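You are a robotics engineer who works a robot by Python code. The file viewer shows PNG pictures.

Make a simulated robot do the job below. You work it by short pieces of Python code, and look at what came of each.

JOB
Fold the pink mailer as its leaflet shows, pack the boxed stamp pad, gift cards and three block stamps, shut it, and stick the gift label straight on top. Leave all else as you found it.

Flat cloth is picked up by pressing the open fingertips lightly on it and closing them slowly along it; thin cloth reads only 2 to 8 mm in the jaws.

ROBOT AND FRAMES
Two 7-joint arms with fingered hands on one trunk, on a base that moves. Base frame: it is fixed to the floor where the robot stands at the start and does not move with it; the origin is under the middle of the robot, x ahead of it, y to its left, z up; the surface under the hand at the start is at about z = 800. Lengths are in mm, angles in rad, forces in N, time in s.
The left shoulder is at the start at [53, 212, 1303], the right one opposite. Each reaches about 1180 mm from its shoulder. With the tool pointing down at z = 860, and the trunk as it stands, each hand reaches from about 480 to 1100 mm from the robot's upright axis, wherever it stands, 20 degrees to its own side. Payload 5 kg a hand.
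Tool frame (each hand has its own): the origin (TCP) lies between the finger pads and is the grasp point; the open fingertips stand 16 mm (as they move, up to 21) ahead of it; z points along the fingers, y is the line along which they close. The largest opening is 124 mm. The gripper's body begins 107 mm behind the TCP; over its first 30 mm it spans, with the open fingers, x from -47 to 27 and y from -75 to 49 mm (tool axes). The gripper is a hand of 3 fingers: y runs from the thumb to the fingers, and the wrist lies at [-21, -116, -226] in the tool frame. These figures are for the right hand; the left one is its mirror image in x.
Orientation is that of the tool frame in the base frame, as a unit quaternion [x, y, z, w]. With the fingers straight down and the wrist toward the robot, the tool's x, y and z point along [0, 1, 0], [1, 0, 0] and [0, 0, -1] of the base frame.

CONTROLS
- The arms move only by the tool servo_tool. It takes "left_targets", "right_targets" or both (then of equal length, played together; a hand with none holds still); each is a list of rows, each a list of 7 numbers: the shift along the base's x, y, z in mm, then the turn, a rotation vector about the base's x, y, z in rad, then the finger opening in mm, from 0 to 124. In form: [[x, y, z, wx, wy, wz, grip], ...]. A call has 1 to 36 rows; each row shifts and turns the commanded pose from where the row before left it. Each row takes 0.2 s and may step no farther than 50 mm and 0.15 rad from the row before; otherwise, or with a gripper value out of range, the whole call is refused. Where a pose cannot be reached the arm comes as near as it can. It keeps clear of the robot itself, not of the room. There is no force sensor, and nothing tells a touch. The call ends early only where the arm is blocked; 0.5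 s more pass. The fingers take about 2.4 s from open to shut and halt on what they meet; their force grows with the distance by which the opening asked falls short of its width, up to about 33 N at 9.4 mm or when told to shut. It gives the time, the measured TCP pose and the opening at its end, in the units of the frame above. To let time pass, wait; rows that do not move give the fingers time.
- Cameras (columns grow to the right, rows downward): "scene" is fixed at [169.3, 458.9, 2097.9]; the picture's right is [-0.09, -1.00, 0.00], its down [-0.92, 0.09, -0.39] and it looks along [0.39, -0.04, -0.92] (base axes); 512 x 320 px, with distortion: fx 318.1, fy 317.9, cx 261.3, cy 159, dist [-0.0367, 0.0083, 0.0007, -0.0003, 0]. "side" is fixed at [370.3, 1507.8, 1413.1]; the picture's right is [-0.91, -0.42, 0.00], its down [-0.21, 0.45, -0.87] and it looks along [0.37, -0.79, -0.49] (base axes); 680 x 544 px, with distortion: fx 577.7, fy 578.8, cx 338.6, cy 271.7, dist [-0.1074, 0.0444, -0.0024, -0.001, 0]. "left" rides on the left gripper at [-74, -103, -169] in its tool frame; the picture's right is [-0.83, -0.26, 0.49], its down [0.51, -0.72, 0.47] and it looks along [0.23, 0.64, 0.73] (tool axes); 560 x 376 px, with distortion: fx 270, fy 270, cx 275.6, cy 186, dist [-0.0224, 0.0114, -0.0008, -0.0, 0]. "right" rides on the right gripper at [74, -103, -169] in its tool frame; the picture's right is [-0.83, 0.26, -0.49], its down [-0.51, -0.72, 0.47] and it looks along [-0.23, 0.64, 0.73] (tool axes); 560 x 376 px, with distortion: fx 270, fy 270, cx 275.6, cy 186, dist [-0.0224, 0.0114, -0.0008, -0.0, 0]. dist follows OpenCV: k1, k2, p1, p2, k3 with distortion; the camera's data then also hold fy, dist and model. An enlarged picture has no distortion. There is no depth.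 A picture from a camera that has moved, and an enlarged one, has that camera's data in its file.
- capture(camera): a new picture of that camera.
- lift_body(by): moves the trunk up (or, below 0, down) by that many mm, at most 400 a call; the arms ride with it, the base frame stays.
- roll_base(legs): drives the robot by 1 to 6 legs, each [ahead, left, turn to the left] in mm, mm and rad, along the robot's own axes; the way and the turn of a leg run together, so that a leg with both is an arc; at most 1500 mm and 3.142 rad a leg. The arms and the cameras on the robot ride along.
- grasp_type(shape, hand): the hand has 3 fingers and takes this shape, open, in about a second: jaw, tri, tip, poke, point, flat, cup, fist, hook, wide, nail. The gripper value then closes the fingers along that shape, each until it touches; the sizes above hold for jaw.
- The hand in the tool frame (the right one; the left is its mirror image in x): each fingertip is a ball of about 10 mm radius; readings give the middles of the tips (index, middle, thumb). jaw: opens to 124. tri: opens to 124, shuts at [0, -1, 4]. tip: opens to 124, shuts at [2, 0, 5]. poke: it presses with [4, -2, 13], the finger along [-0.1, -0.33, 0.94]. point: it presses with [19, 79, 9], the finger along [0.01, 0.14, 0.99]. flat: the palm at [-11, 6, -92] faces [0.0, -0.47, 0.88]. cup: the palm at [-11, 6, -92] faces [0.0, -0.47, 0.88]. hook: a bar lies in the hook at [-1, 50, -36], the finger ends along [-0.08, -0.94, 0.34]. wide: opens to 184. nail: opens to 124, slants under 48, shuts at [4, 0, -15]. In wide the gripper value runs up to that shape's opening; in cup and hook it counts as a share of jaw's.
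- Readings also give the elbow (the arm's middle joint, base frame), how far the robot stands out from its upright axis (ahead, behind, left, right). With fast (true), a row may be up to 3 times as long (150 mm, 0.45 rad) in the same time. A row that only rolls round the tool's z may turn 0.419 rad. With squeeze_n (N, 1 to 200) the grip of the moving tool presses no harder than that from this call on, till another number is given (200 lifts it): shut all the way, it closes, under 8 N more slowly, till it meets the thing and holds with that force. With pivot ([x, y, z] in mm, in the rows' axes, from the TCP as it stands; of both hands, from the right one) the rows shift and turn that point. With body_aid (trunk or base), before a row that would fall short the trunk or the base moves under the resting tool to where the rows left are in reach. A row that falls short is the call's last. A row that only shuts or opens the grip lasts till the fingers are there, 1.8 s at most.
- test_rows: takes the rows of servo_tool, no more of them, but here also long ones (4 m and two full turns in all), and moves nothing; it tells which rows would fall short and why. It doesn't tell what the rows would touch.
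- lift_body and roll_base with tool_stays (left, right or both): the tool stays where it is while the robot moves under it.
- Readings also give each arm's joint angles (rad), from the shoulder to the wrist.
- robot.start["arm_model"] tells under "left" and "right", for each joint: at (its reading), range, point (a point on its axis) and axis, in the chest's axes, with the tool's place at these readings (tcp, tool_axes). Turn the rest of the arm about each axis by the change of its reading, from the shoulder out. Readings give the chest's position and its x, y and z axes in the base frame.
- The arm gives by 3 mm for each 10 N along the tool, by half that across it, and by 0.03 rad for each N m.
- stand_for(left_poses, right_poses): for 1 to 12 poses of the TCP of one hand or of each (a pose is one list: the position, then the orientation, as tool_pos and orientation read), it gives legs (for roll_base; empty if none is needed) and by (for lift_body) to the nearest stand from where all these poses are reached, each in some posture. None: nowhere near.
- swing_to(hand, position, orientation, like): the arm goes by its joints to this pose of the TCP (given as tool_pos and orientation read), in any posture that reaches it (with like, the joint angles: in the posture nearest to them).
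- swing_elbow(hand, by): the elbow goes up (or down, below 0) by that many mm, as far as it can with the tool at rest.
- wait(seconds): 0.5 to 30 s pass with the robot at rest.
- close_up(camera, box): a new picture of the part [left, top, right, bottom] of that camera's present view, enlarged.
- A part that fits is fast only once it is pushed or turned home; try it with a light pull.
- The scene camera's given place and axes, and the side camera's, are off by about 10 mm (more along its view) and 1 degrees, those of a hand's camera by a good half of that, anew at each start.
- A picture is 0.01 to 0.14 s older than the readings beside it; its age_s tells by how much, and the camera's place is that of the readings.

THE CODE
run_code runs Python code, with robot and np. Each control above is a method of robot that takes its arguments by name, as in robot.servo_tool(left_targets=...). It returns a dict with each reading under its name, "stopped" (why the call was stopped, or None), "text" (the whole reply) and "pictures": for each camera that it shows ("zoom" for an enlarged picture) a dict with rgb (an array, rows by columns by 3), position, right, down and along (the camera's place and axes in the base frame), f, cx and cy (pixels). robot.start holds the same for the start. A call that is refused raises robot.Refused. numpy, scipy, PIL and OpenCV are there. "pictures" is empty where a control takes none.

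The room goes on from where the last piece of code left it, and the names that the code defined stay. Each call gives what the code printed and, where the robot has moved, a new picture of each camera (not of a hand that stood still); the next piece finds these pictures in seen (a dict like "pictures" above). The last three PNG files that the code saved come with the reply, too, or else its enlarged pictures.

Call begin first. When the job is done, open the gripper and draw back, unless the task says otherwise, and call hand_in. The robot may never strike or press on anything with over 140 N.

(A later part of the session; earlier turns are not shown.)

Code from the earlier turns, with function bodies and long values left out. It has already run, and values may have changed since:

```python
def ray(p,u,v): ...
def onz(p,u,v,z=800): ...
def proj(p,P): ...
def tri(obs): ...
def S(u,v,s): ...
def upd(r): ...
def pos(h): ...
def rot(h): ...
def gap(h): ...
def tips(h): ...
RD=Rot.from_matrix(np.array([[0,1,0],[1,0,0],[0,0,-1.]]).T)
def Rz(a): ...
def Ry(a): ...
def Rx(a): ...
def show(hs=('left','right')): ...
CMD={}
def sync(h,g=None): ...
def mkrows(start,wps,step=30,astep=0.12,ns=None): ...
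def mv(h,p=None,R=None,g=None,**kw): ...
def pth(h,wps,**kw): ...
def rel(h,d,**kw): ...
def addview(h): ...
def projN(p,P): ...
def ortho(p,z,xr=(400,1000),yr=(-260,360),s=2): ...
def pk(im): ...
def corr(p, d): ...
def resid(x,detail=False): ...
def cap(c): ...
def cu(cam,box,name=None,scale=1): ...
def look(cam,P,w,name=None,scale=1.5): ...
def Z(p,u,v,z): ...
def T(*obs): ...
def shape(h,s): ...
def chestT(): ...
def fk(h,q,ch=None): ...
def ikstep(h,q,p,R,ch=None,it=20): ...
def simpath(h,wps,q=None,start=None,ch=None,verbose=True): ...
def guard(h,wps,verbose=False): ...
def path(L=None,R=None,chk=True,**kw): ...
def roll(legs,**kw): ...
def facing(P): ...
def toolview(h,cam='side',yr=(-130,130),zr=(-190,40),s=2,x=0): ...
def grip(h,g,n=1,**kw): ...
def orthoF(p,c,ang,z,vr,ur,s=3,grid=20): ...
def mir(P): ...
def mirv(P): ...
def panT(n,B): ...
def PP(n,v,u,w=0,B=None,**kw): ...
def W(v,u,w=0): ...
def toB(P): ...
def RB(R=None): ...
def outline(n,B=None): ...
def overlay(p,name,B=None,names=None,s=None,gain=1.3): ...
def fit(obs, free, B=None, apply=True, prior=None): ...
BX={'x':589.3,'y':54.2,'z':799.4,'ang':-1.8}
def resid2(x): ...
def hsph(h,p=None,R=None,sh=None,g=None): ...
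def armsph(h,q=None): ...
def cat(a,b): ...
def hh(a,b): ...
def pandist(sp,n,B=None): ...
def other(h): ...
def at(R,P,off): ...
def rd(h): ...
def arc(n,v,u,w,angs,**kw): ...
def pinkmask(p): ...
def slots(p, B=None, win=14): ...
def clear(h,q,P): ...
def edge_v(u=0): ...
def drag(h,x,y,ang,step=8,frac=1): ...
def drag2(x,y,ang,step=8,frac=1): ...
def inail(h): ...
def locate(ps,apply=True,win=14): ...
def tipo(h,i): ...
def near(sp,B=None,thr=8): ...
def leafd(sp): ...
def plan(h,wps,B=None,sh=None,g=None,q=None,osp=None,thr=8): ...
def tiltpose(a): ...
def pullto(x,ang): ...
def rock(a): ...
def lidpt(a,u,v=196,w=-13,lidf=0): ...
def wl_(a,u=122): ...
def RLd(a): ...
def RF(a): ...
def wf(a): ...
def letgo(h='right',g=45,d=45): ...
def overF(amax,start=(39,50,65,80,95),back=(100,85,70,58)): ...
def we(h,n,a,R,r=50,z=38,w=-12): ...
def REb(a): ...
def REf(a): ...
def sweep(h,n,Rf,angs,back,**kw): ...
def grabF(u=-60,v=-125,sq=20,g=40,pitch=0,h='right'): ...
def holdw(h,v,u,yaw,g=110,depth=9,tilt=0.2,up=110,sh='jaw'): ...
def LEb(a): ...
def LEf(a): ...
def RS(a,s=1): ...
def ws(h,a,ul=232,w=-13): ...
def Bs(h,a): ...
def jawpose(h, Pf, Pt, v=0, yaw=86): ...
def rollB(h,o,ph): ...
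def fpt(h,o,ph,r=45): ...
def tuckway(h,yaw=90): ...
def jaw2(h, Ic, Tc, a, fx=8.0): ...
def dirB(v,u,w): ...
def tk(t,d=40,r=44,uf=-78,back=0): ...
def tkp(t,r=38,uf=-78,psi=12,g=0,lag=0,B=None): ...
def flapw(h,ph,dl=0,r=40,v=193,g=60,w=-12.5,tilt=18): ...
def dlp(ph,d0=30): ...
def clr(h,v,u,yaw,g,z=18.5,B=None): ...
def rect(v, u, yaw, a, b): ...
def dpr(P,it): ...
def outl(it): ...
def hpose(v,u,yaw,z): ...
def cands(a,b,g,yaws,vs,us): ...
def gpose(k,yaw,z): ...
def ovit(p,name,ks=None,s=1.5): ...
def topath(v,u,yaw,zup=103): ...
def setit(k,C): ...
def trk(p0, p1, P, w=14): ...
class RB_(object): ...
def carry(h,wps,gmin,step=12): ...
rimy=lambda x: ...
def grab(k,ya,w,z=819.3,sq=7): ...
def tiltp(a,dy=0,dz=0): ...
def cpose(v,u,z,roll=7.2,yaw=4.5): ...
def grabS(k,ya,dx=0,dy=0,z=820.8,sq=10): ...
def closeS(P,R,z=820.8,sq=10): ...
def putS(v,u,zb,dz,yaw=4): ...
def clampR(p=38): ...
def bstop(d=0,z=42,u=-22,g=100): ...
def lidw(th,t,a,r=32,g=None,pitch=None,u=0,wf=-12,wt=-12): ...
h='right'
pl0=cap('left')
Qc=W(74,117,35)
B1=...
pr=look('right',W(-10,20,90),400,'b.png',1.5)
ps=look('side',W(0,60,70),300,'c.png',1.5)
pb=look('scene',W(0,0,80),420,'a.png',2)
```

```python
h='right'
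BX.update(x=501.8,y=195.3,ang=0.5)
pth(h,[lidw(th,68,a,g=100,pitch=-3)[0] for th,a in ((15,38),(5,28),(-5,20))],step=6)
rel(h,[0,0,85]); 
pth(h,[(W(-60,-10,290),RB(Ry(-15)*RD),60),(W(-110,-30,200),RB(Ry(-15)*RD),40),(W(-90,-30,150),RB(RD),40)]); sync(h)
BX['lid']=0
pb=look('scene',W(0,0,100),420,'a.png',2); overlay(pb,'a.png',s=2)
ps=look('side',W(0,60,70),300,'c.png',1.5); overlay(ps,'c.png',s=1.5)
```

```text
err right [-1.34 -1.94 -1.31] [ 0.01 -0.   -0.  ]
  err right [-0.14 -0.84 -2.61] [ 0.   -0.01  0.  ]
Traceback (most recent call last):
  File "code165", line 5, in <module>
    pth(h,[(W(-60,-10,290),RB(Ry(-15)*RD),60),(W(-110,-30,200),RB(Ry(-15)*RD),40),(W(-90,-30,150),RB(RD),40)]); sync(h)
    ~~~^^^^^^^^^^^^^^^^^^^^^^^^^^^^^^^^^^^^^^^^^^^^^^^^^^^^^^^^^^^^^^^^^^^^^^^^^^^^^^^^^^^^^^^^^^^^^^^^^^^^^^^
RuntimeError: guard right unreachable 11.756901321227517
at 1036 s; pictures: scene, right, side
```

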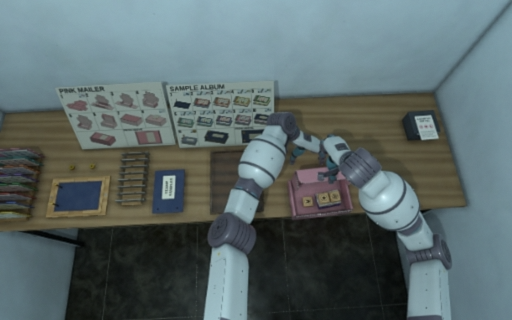

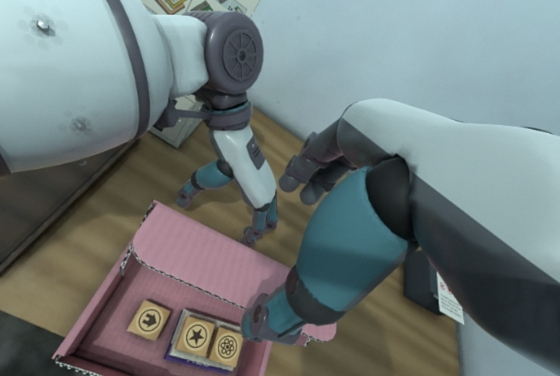

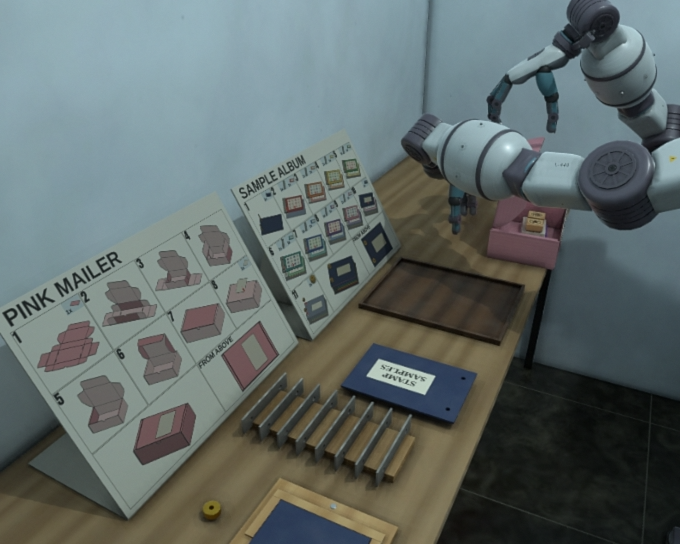

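```python
BX['lid']=0
pb=look('scene',W(-10,0,100),420,'a.png',2); overlay(pb,'a.png',s=2)
ps=look('side',W(0,60,70),300,'c.png',1.5); overlay(ps,'c.png',s=1.5)
pr=look('right',W(-10,20,90),400,'b.png',1.5); overlay(pr,'b.png',s=1.5)
```

```text
at 1036 s; pictures: a.png, c.png, b.png
```

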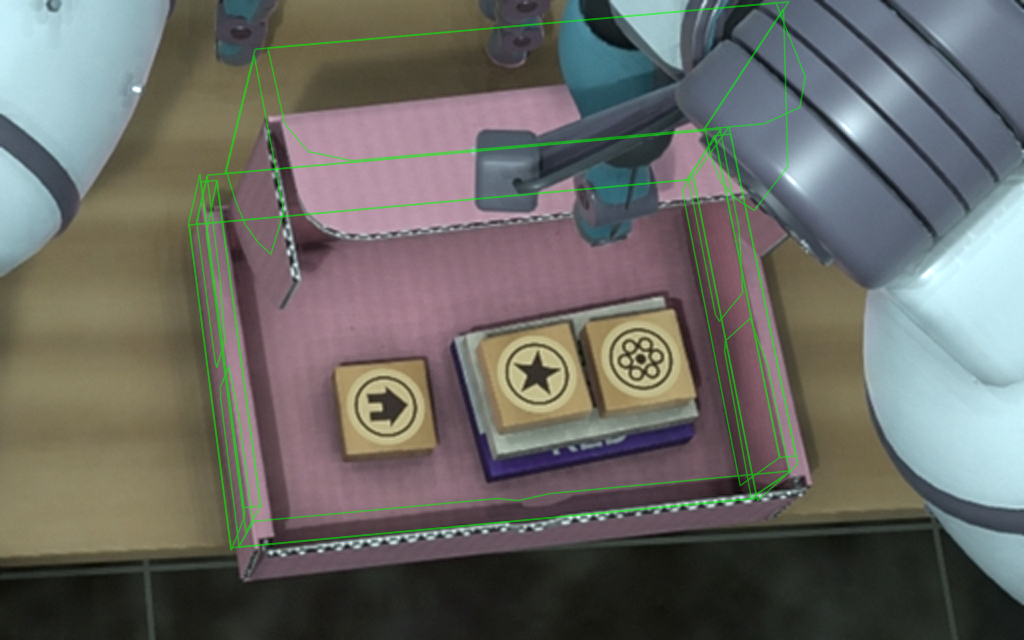

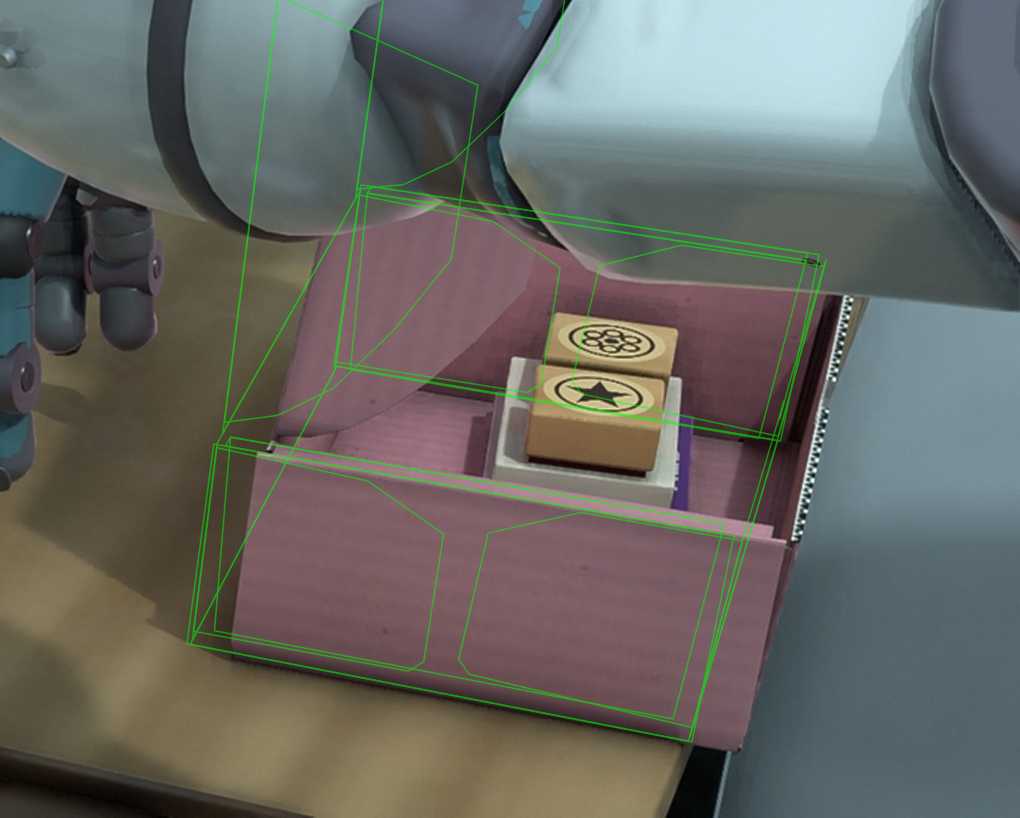

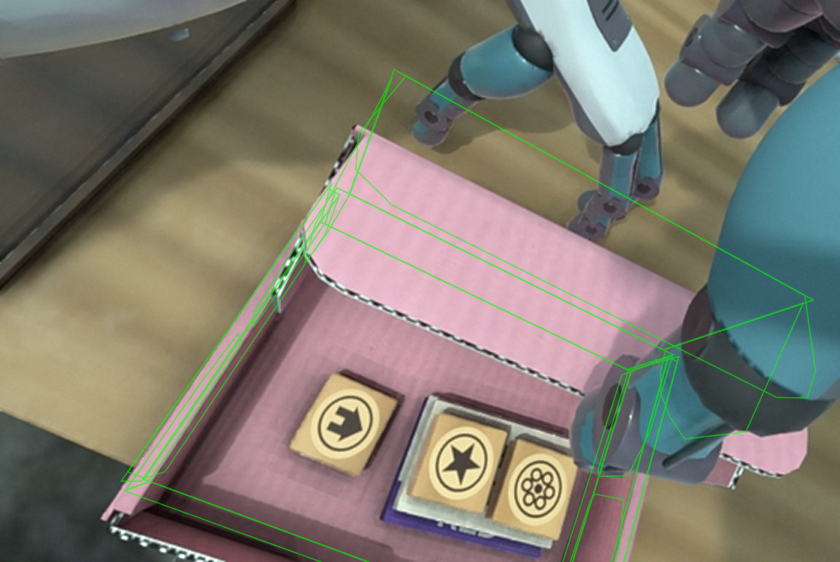

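```python
BX.update(x=490,y=192,ang=1.5,lid=7)
r=fit([(ps,232,659,'base',75,117),(ps,738,750,'base',-75,117),(pb,245,581,'base',-75,117),(pb,774,520,'base',-75,-117),(pb,266,118,'lid',286,105),(pb,297,279,'fL',258.5,163),(pr,357,126,'lid',286,105)],['x','y','ang','lid'])
h='right'; print(CMD[h][0])
Rq=RB(Rz(10)*RD)
w=[(np.array([520,60,1085.]),RB(Rz(15)*Ry(-3)*RD),40),(np.array([470,10,1050.]),RB(Rz(20)*RD),40),(np.array([440,20,960.]),RB(Rz(15)*RD),40),(W(-80,-90,125),RB(Rz(5)*RD),40),(W(-78,-25,110),RB(RD),40)]
plan(h,w,thr=25)
```

```text
{'x': 490.3, 'y': 192.7, 'ang': 1.8, 'lid': 5.8} res [-0.  -2.1  1.4 -1.2 -1.2  0.  -0.7 -0.5  0.4 -0.2 -0.1 -0.6 -0.5  0.4]
[ 540.64  195.64 1085.11]
0 [ 520.   60. 1085.] q [ 2.1  0.9 -1.6  0.3]     {}
1 [ 470.   10. 1050.] q [ 2.1  1.  -1.5  0.2]     {}
2 [440.  20. 960.] q [ 2.2  0.9 -1.4  0.3]     {}
3 [413. 100. 927.] q [ 2.3  0.6 -1.5  0.6]     {'fR': (13.4, 'mid0')}
4 [413. 165. 912.] q [ 2.3  0.4 -1.6  0.7]     {}
at 1036 s; pictures: none, as the robot has not moved
```

```python
h='right'
w[2]=(np.array([420,10,960.]),RB(Rz(15)*RD),40); w[3]=(W(-88,-95,120),RB(Rz(5)*RD),40)
pth(h,w); sync(h,40)
grabF(u=-25,v=-122,sq=20); rd(h)
print([toB(t) for t in tips(h)])
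drag(h,547.5,193,-5.2,step=5)
letgo(h,40,60); rd(h)
pb=look('scene',W(-10,0,100),420,'a.png',2); overlay(pb,'a.png',s=2)
ps=look('side',W(0,60,70),300,'c.png',1.5); overlay(ps,'c.png',s=1.5)
```

```text
0 [414. 165. 909.] q [ 2.3  0.4 -1.6  0.7]     {}
1 [414. 165. 854.] q [ 2.3  0.3 -1.5  0.7]     {}
  err right [-2.45 -2.07 -2.08] [-0.  0. -0.]
4.2 [[7.9, 11.3, 4.0], [-14.8, 12.3, 4.2], [0.2, -6.3, 2.3]]
[413.7 165.3 853.9] [411.3 163.3 851.6] [-0.001, 0.001, -0.003] [[7.9, 11.3, 4.0], [-14.8, 12.3, 4.2], [0.2, -6.3, 2.3]] 4.2
[array([-68.61, -19.04,  45.57]), array([-67.67, -41.74,  45.4 ]), array([-86.23, -26.68,  47.31])]
  err right [-2.74 -1.23 -1.48] [0. 0. 0.]
  err right [-2.84 -1.33  0.02] [0. 0. 0.]
[468.  175.1 913.9] [465.2 173.8 913.9] [0.001, 0.001, 0.002] [[9.0, 29.8, 4.9], [-15.4, 28.5, 4.3], [0.1, -31.6, 3.3]] 40.5
at 1051 s; pictures: scene, right, side, a.png, c.png
```

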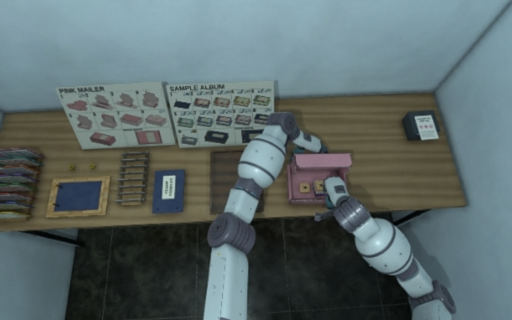

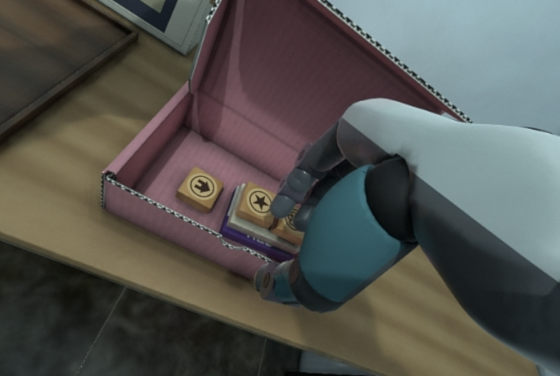

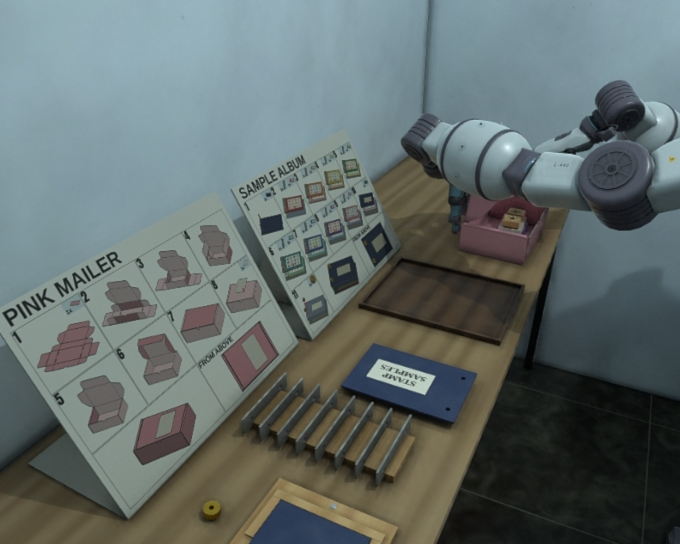

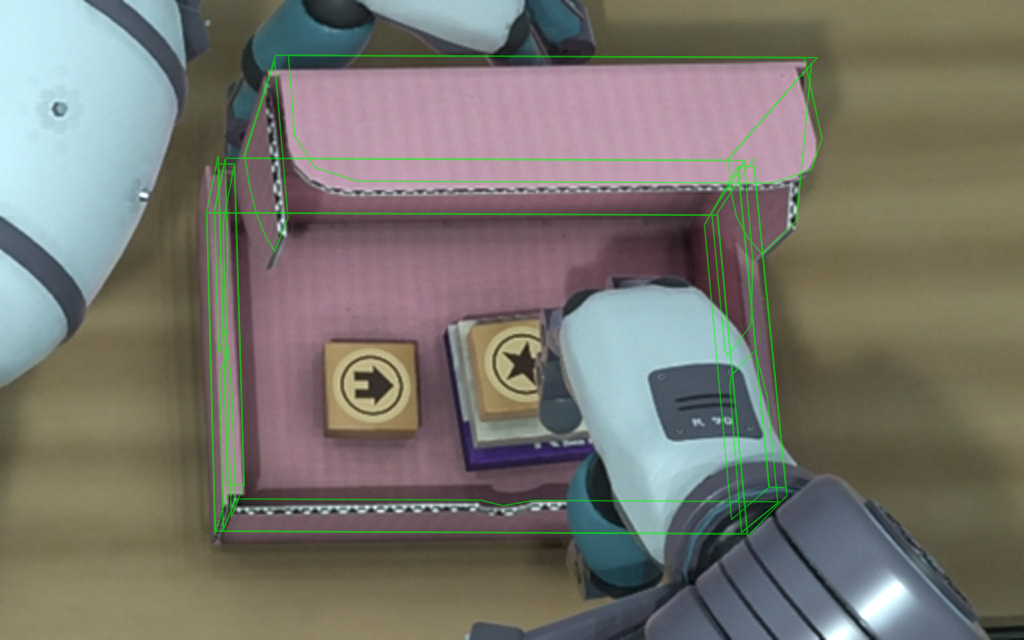

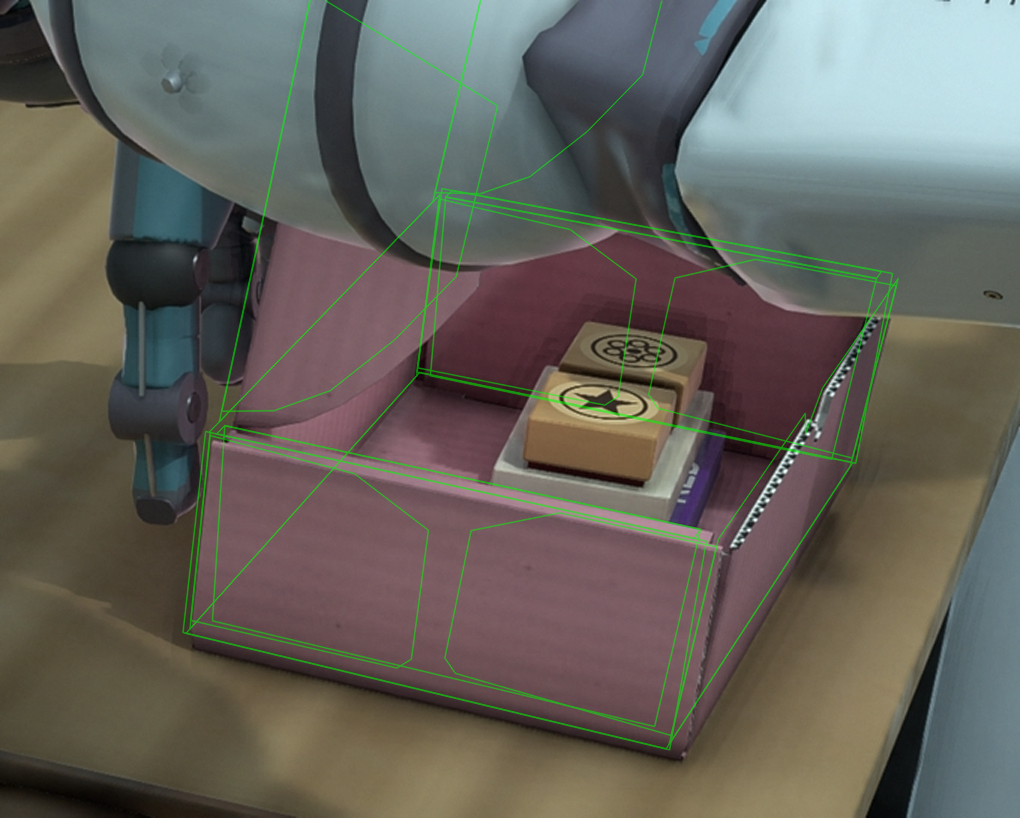

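```python
r=fit([(ps,193,647,'base',75,117),(ps,683,758,'base',-75,117),(pb,215,543,'base',-75,117),(pb,268,71,'lid',286,105),(pb,811,64,'lid',286,-105),(pb,283,237,'fL',258.5,163),(pb,793,229,'fR',258.5,-163),(pb,761,259,'fR',205,-163),(pb,270,266,'fL',205,163)],['x','y','ang','lid','fL','fR'])
sync('left',100); pth('left',[bstop(1.0)],step=3); rd('left'); print([toB(t) for t in tips('left')])
def lidw2(th,t,r,pitch,wf=-11.5,wt=-11.5,u=0):
    B=dict(BX,lid=th,tuck=t)
    Tt=PP('tuck',286+r,u,wt,B=B); C=PP('lid',286,u,0,B=B); n=PP('lid',286,u,-1,B=B)-C; e=PP('lid',287,u,0,B=B)-C
    p=np.radians(pitch-0.8); d=dirB(np.cos(p),0,np.sin(p)); D=(-wf-(Tt-C)@n)/(d@n); F=Tt+D*d; a=-(F-C)@e
    g=D-20.5; R=RB(Ry(-pitch)*RD)
    return (at(R,F,[0,g/2+10,4.7]),R,float(g)),B,a
S2=[lidw2(6,68,28,-13,wf=-20,wt=-20),lidw2(8,73,28,-13,wf=-15),lidw2(14,80,28,-13),lidw2(22,84,29,-11),lidw2(30,86,30,-8),lidw2(38,88,31,-3),lidw2(46,92,32,4),lidw2(52,98,32,12),lidw2(56,104,32,20),lidw2(61,104,32,25),lidw2(66,104,32,29),lidw2(71,103,32,33)]
print([(round(s[0][2]),round(s[2])) for s in S2])
P0,R0,g0=S2[0][0]
ap=[(W(-80,-110,130),RB(Rz(5)*RD),40),(np.array([440,20,980.]),RB(Rz(15)*RD),40),(np.array([490,20,1070.]),RB(Rz(20)*RD),40),(np.array([560,110,1085.]),RB(Rz(10)*Ry(5)*RD),40),(P0+[0,0,40],R0,g0)]
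q=plan('right',ap+[s[0] for s in S2],B=[BX]*5+[s[1] for s in S2],thr=15)
```

```text
{'x': 545.2, 'y': 194.8, 'ang': -4.0, 'lid': 6.9, 'fL': 95.5, 'fR': 93.6} res [ 0.  -1.9  0.6 -1.  -1.   0.4  0.2  0.9 -0.4  0.5  0.  -0.7  0.6 -0.5 -0.6 -0.2 -0.1 -0.2]
  err left [0.89 0.29 2.4 ] [ 0. -0.  0.]
[643.1 226.4 847.5] [644.  226.7 849.9] [0.004, -0.002, 0.002] [[-8.7, 58.6, 5.4], [15.8, 60.4, 4.2], [-0.3, -61.2, 2.4]] 98.6
[array([ 89.58, -20.23,  43.41]), array([113.79, -20.75,  39.09]), array([92.51, 99.82, 46.84])]
[(20, -16), (21, -4), (21, 3), (26, 11), (31, 19), (36, 24), (39, 30), (38, 31), (36, 30), (36, 30), (36, 31), (37, 32)]
0 [458.  91. 932.] q [ 2.2  0.5 -1.6  0.6]     {}
1 [440.  20. 980.] q [ 2.2  0.8 -1.4  0.4]     {}
2 [ 490.   20. 1070.] q [ 2.1  1.  -1.6  0.3]     {}
3 [ 560.  110. 1085.] q [ 2.   0.8 -1.8  0.5]     {}
4 [ 606.  191. 1080.] q [ 1.7  0.7 -1.9  0.7]     {}
5 [ 606.  191. 1040.] q [ 1.8  0.7 -1.9  0.7]    hh (50, 'index2', 'palm') {'lid': (13.5, 'index2'), 'tuck': (9.9, 'thumb2')}
6 [ 596.  191. 1028.] q [ 1.8  0.6 -1.9  0.7]    hh (46, 'index2', 'palm') {'lid': (2.6, 'mid2'), 'tuck': (1.2, 'thumb2')}
7 [ 579.  192. 1019.] q [ 1.8  0.6 -1.9  0.7]    hh (52, 'index2', 'palm') {'lid': (-2.2, 'mid2'), 'tuck': (-1.2, 'mid2')}
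8 [ 560.  194. 1007.] q [ 1.9  0.6 -1.8  0.8]    hh (56, 'mid1', 'palm') {'lid': (-1.8, 'mid2'), 'tuck': (0.4, 'thumb2')}
9 [543. 195. 993.] q [ 2.   0.6 -1.8  0.8]     {'lid': (-1.5, 'mid2'), 'tuck': (0.2, 'thumb2')}
10 [528. 196. 978.] q [ 2.1  0.5 -1.7  0.8]     {'lid': (-1.4, 'mid2'), 'tuck': (0.1, 'thumb2')}
11 [516. 197. 961.] q [ 2.1  0.4 -1.6  0.9]     {'lid': (-1.3, 'mid2'), 'tuck': (0.0, 'thumb2')}
12 [508. 197. 947.] q [ 2.2  0.2 -1.5  0.9]     {'lid': (-1.3, 'mid2'), 'tuck': (-0.1, 'thumb2')}
13 [504. 198. 939.] q [ 2.2  0.  -1.4  1. ]     {'lid': (-1.5, 'mid2'), 'tuck': (-0.2, 'thumb2')}
14 [498. 198. 928.] q [ 2.3 -0.1 -1.4  1. ]     {'lid': (-1.5, 'mid2'), 'tuck': (-0.2, 'thumb2')}
15 [494. 198. 917.] q [ 2.3 -0.2 -1.3  1.1]     {'lid': (-1.5, 'mid2'), 'tuck': (-0.2, 'thumb2')}
16 [490. 199. 906.] q [ 2.2 -0.4 -1.2  1.1]     {'F': (10.5, 'thumb2'), 'lid': (-1.4, 'mid2'), 'tuck': (-0.2, 'thumb2')}
at 1052 s; pictures: scene, left, side
```

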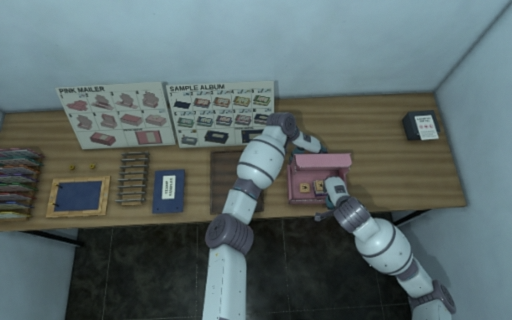

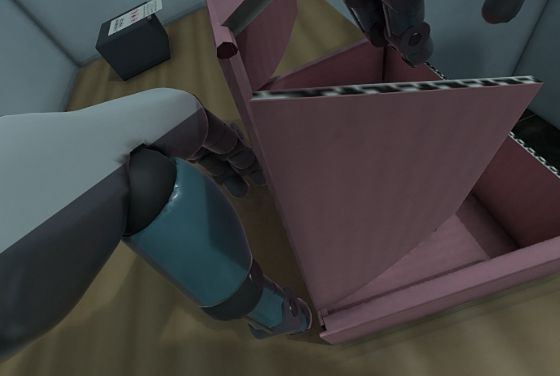

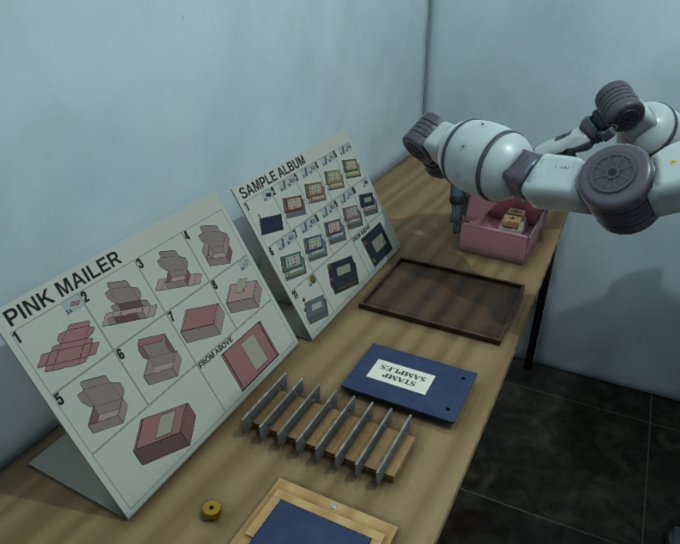

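```python
h='right'
pth(h,ap); sync(h,g0); pth(h,[S2[0][0]],step=8); sync(h,g0); rd(h)
pl0=cap('left'); Qc=W(70,114,66)
for s_ in S2[1:5]:
    pth(h,[s_[0]],step=4,squeeze_n=200); p1=cap('left'); s=trk(pl0,p1,Qc,10); print(s_[1]['lid'],s,pos(h)-CMD[h][0],gap(h))
    B1=s_[1]
    if abs(s[0])>10: break
pr=look('right',W(-10,20,90),400,'b.png',1.5); overlay(pr,'b.png',B=B1,s=1.5)
overlay(p1,'c.png',B=B1,s=1.5)
pb=look('scene',W(0,0,80),420,'a.png',2); overlay(pb,'a.png',B=B1,s=2)
```

```text
[ 606.   189.6 1039. ] [ 606.   189.6 1039. ] [0.0, 0.0, 0.0] [[9.2, 19.0, 4.9], [-14.7, 20.5, 4.4], [0.0, -20.9, 3.0]] 20.3
8 (-0.25, 0.25, 0.99) [-0.15  0.25  0.15] 20.9
14 (-0.25, 0.25, 0.99) [-0.47  0.63  0.98] 20.7
22 (-0.25, 0.5, 0.98) [-0.96 -1.01  0.3 ] 26.2
30 (-0.25, 0.0, 0.98) [-0.96  0.52 -0.47] 32.1
at 1063 s; pictures: scene, right, side, b.png, c.png, a.png
```

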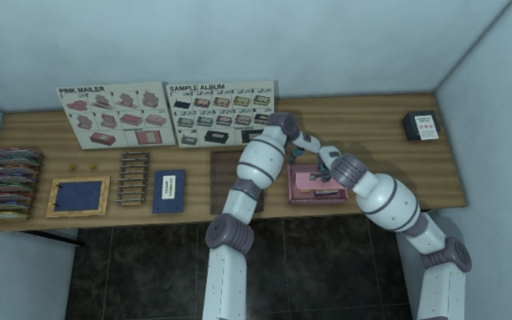

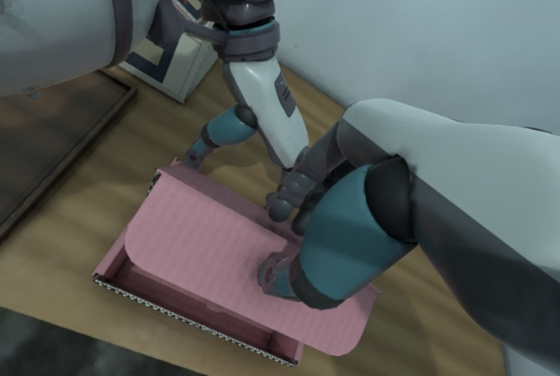

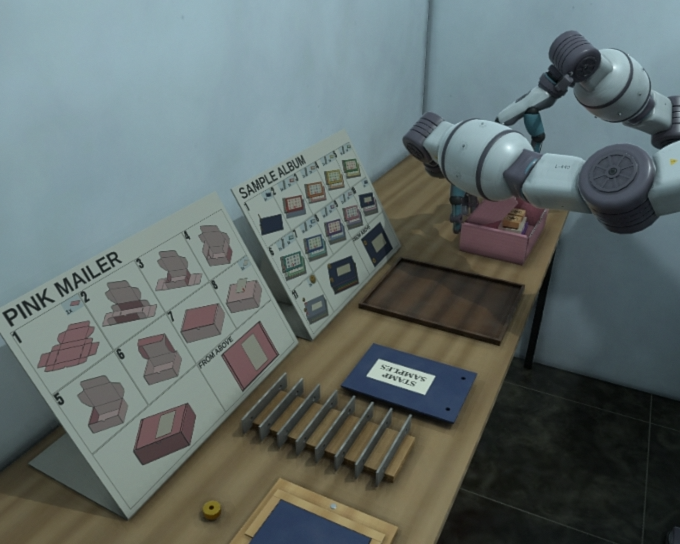

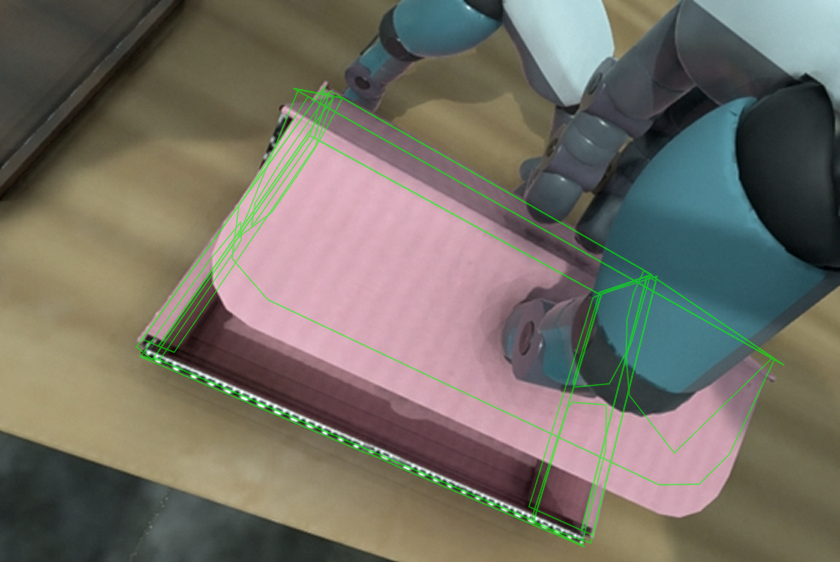

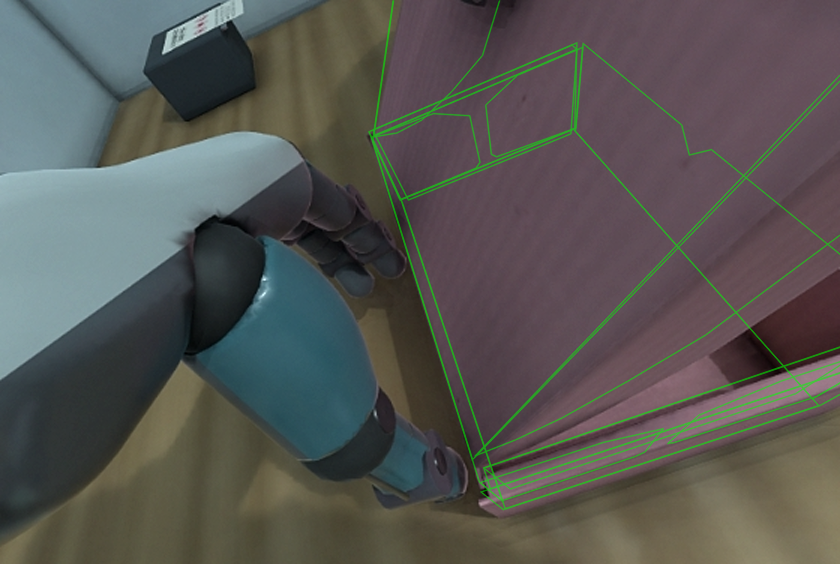

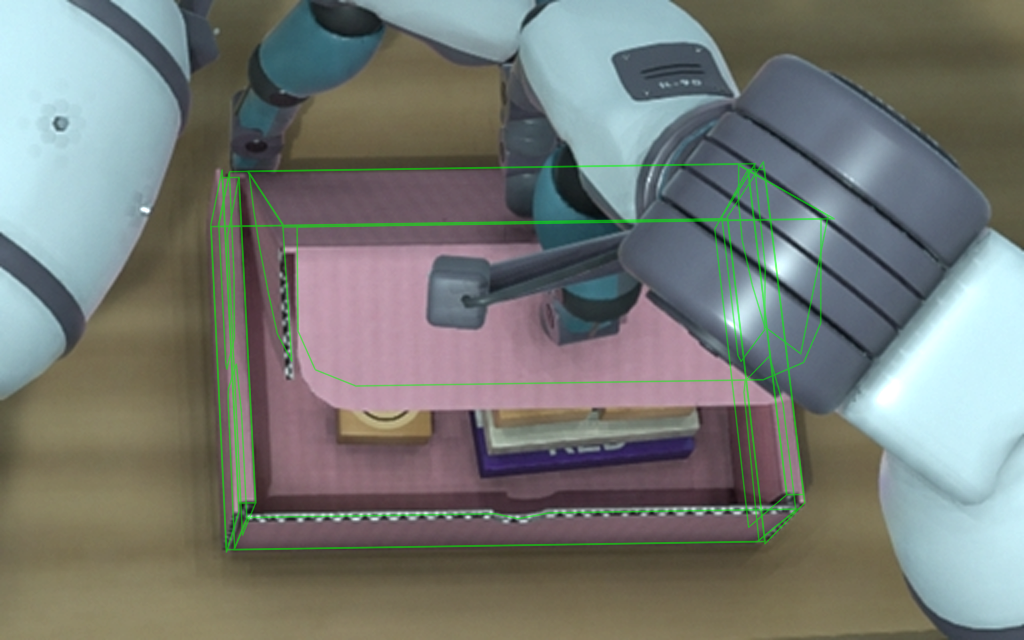

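```python
from scipy.optimize import least_squares
def fitLT(pts,lines,x0,free=('lid','tuck'),B=None):
    B=B or BX
    def res(x):
        Bb=dict(B,**dict(zip(free,x))); r=[]
        for p,u,v,pan,a,b in pts:
            uv=(projN(p,np.array([PP(pan,a,b,0,B=Bb)]))[0]+0.5)*p['s']-0.5; r+=list((uv-[u,v])/p['s'])
        for p,u,v,pan,A,C in lines:
            uv=(projN(p,np.array([PP(pan,*A,0,B=Bb),PP(pan,*C,0,B=Bb)]))+0.5)*p['s']-0.5; d=uv[1]-uv[0]; d/=np.linalg.norm(d)
            r.append((d[0]*(v-uv[0][1])-d[1]*(u-uv[0][0]))/p['s']*2)
        return np.array(r)
    s=least_squares(res,x0); print(dict(zip(free,np.round(s.x,1))),np.round(s.fun,1)); return dict(B,**dict(zip(free,map(float,s.x))))
TE=('tuck',(347.5,70),(347.5,-70))
B1=fitLT([(pb,284,248,'lid',286,105),(pr,282,106,'lid',286,105),(pr,775,378,'lid',286,-105)],[(pb,500,409,*TE),(pb,400,409,*TE),(pr,400,395,*TE),(pr,620,497,*TE)],[34,78])
def rel2(P,pan,B,v0):
    O=PP(pan,v0,0,0,B=B); return np.round([(P-O)@(PP(pan,v0+1,0,0,B=B)-O),(P-O)@(PP(pan,v0,0,1,B=B)-O)],1)
t_=tips('right'); print('thumb r,w',rel2(t_[2],'tuck',B1,286),'idx',rel2(t_[0],'lid',B1,286),'mid',rel2(t_[1],'lid',B1,286))
overlay(pr,'b.png',B=B1,s=1.5)
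```

```text
{'lid': np.float64(33.2), 'tuck': np.float64(76.5)} [-0.3 -0.4 -1.5  2.4 -1.1  2.8  3.4  1.9 -0.9  0.3]
thumb r,w [ 24.7 -11.5] idx [-18.8 -16. ] mid [-18.9 -16.6]
at 1063 s; pictures: b.png
```

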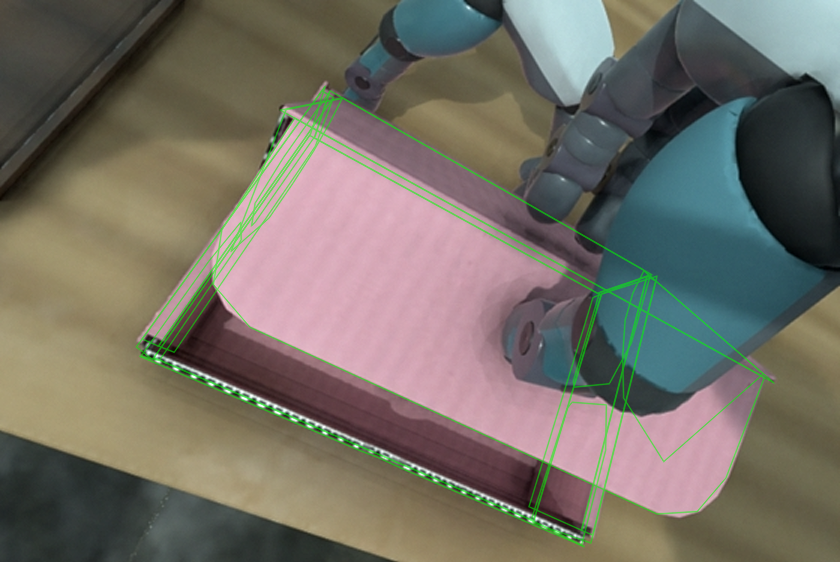

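```python
h='right'
rr=lambda th,t,p: 24.7-10*np.radians(th+t-p-117.7)
def st(th,t,p,**k): return lidw2(th,t,rr(th,t,p),p,wf=-12.5,**k)
S3=[st(37,81,-5),st(42,87,0),st(47,93,7),st(52,99,14),st(57,103,22)]
print([(round(s[0][2]),round(s[2])) for s in S3])
for s_ in S3:
    pth(h,[s_[0]],step=3); p1=cap('left'); s=trk(pl0,p1,Qc,10); print(s_[1]['lid'],s,pos(h)-CMD[h][0],gap(h))
    B1=s_[1]
    if s[0]>10: break
pr=look('right',W(-20,20,90),360,'b.png',1.5); overlay(pr,'b.png',B=B1,s=1.5)
ps=look('side',W(-10,60,90),300,'c.png',1.5); overlay(ps,'c.png',B=B1,s=1.5)
pb=look('scene',W(0,0,80),420,'a.png',2); overlay(pb,'a.png',B=B1,s=2)
```

```text
[(26, 16), (26, 19), (26, 19), (25, 20), (23, 19)]
37 (-0.25, 0.0, 0.97) [ 0.43 -0.02  0.22] 22.8
42 (-0.5, 0.25, 0.96) [ 0.28 -0.11  1.31] 26.8
  err right [-2.4  -0.08  1.91] [0. 0. 0.]
47 (-1.0, 0.75, 0.97) [-2.4  -0.08  1.91] 26.0
52 (-9.75, 1.75, 0.93) [-1.38  0.71  0.58] 26.2
57 (-11.0, 1.75, 0.92) [-0.85  0.91  2.08] 26.0
at 1071 s; pictures: scene, right, side, b.png, c.png, a.png
```

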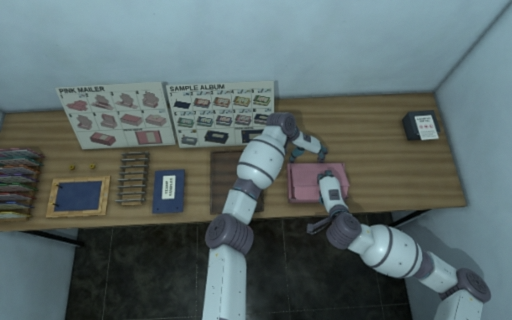

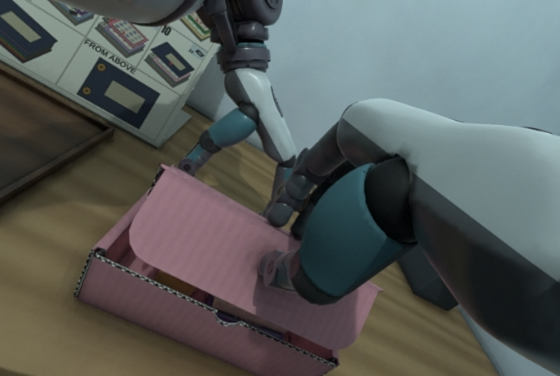

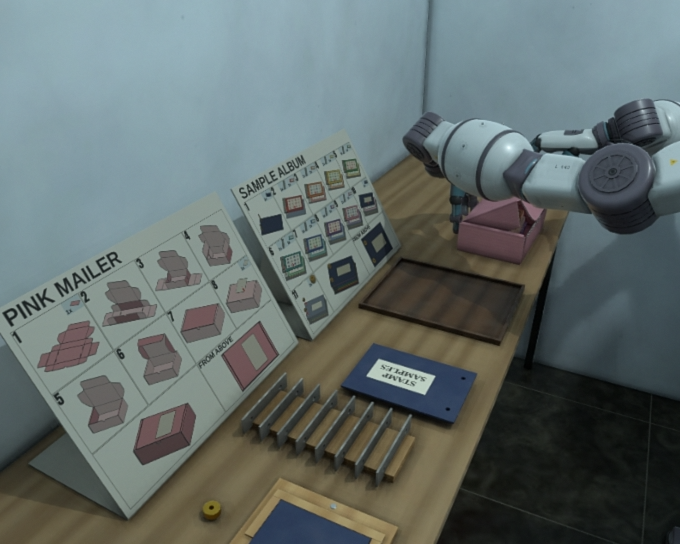

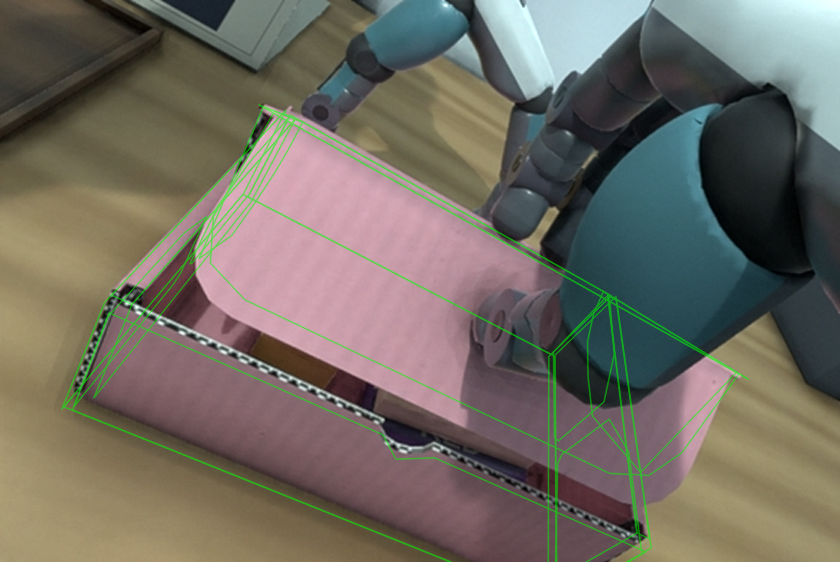

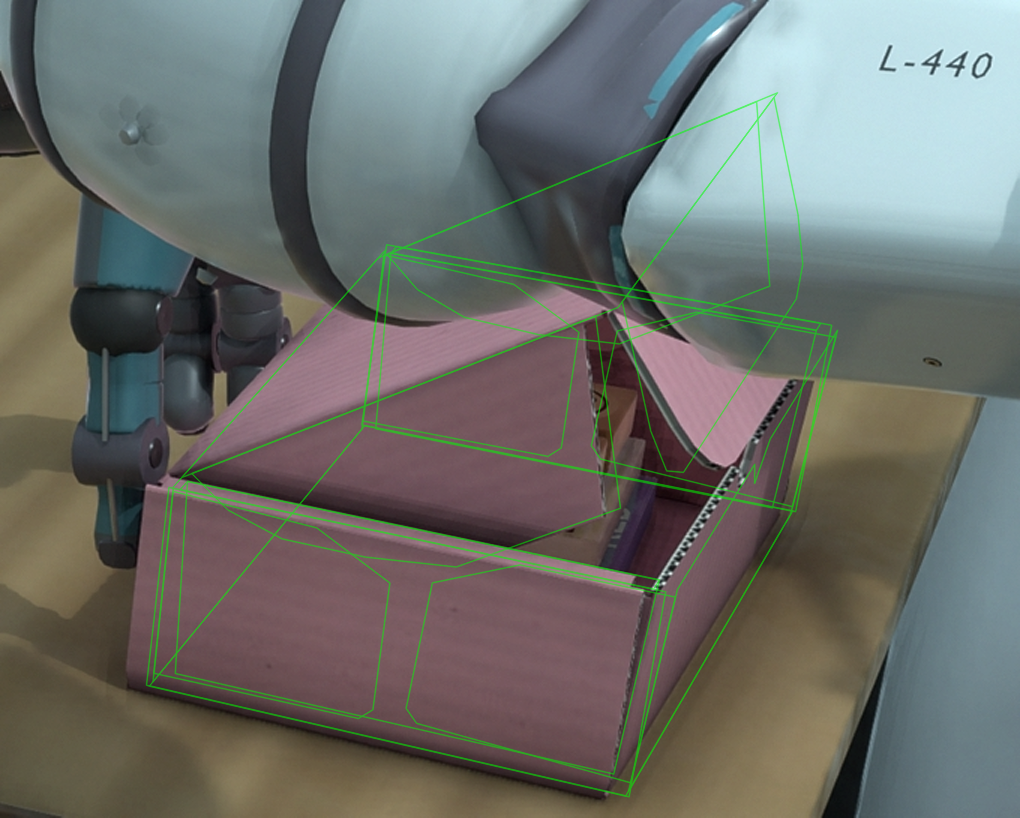

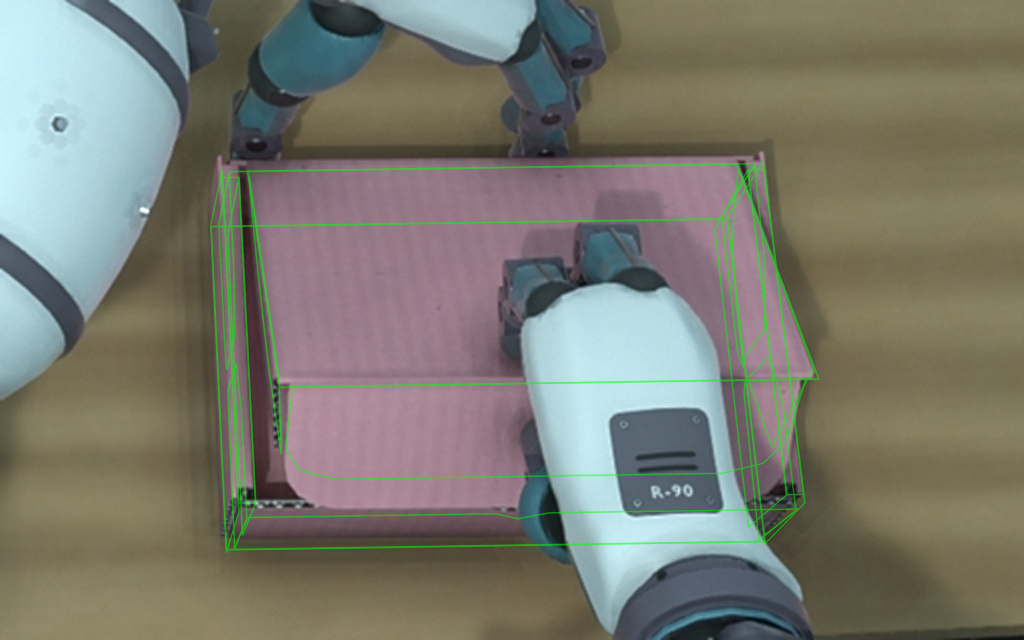

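```python
B1=fitLT([(ps,127,688,'base',75,117),(ps,606,798,'base',-75,117),(pb,225,536,'base',-75,117),(pr,75,394,'base',-75,117),(pb,277,381,'lid',286,105),(pb,815,375,'lid',286,-105),(pr,263,106,'lid',286,105),(pr,741,375,'lid',286,-105),(ps,604,514,'fL',258.5,163)],[(pb,420,508,*TE),(pr,300,349,*TE),(pr,560,470,*TE),(ps,730,462,*TE)],[551,195,-4.5,59,88],free=('x','y','ang','lid','tuck'))
BX.update(x=B1['x'],y=B1['y'],ang=B1['ang'])
t_=tips('right'); print('thumb r,w',rel2(t_[2],'tuck',B1,286),'idx',rel2(t_[0],'lid',B1,286),'mid',rel2(t_[1],'lid',B1,286))
print('tip',toB(PP('tuck',347.5,0,0,B=B1)),'wall',toB(PP('F',-141,20,0)))
for th,t in ((60,100),(62,102),(64,103),(66,103),(68,103),(72,101)): print(th,t,toB(PP('tuck',347.5,0,0,B=dict(B1,lid=th,tuck=t))))
overlay(pr,'b.png',B=B1,s=1.5); overlay(ps,'c.png',B=B1,s=1.5)
```

```text
{'x': np.float64(550.7), 'y': np.float64(194.1), 'ang': np.float64(-4.1), 'lid': np.float64(58.4), 'tuck': np.float64(83.1)} [ 0.5 -4.4  1.7 -3.3 -0.8  1.2 -3.2  0.5  0.8 -0.7  0.4 -1.3 -1.4  0.5 -0.4  0.6 -2.6 -0.3  2.4  0.9 -0.1 -1.8]
thumb r,w [ 21.3 -11.5] idx [-11.5 -13.6] mid [-10.9 -13. ]
tip [-86.95  -0.    96.26] wall [-77.51  20.    66.91]
60 100 [-71.89   0.    82.99]
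62 102 [-70.31  -0.    77.22]
64 103 [-69.54  -0.    71.9 ]
66 103 [-69.62  -0.    66.86]
68 103 [-69.53   0.    61.83]
72 101 [-70.95   0.    52.03]
at 1071 s; pictures: b.png, c.png
```

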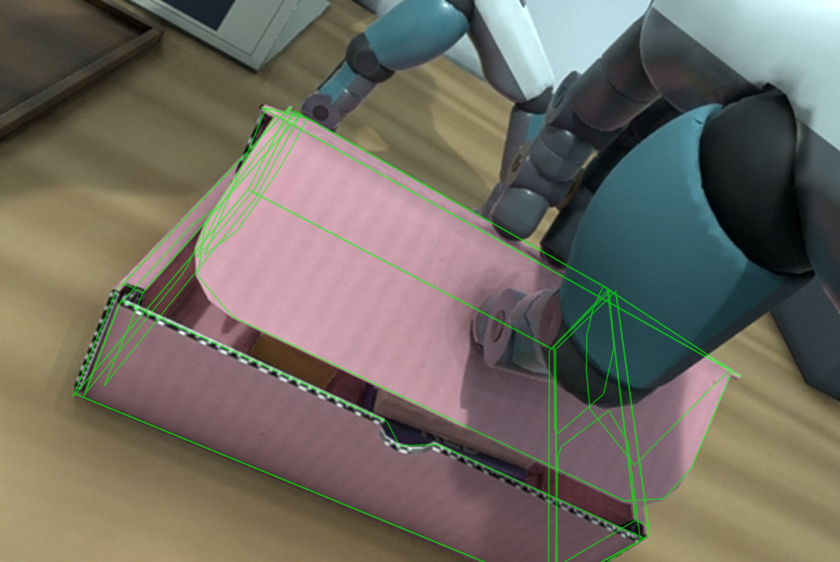

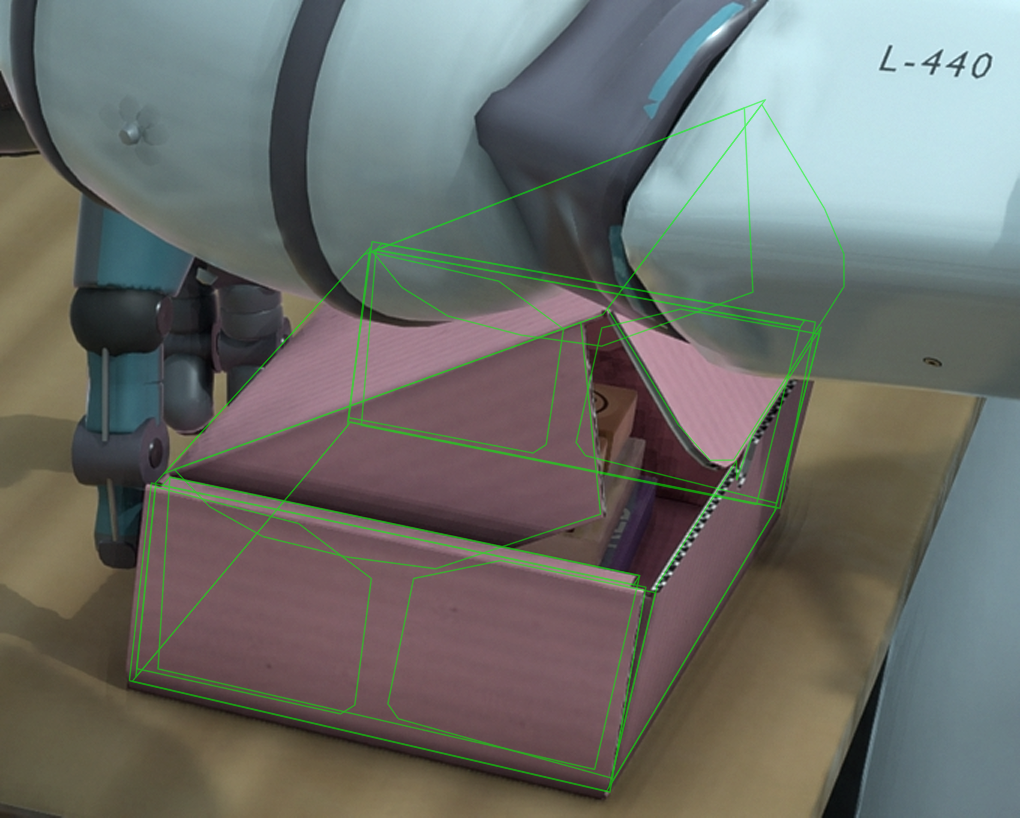

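```python
h='right'
rr=lambda th,t,p: 21.3-10*np.radians(th+t-p-119.5)
S3=[st(59,90,26),st(60,96,30),st(62,101,33)]
print([(round(s[0][2]),round(s[2])) for s in S3],[np.round(s[0][0]-CMD[h][0],1) for s in S3])
for s_ in S3:
    pth(h,[s_[0]],step=2); p1=cap('left'); s=trk(pl0,p1,Qc,10); print(s_[1]['lid'],s,pos(h)-CMD[h][0],gap(h))
    B1=s_[1]
pr=look('right',W(-40,20,90),300,'b.png',1.5); overlay(pr,'b.png',B=B1,s=1.5)
ps=look('side',W(-30,70,90),220,'c.png',1.5); overlay(ps,'c.png',B=B1,s=1.5)
pb=look('scene',W(-20,0,80),330,'a.png',2); overlay(pb,'a.png',B=B1,s=2)
```

```text
[(19, 10), (19, 10), (18, 11)] [array([-2.4, -0. ,  0.4]), array([-3.1,  0. , -2.8]), array([-4.4,  0.1, -8.1])]
59 (-11.25, 1.5, 0.92) [-0.19  0.73  1.43] 21.0
60 (-11.5, 2.0, 0.92) [-1.29  0.98  0.9 ] 21.0
62 (-11.75, 2.0, 0.91) [-1.84  1.29  0.94] 21.0
at 1074 s; pictures: scene, right, side, b.png, c.png, a.png
```

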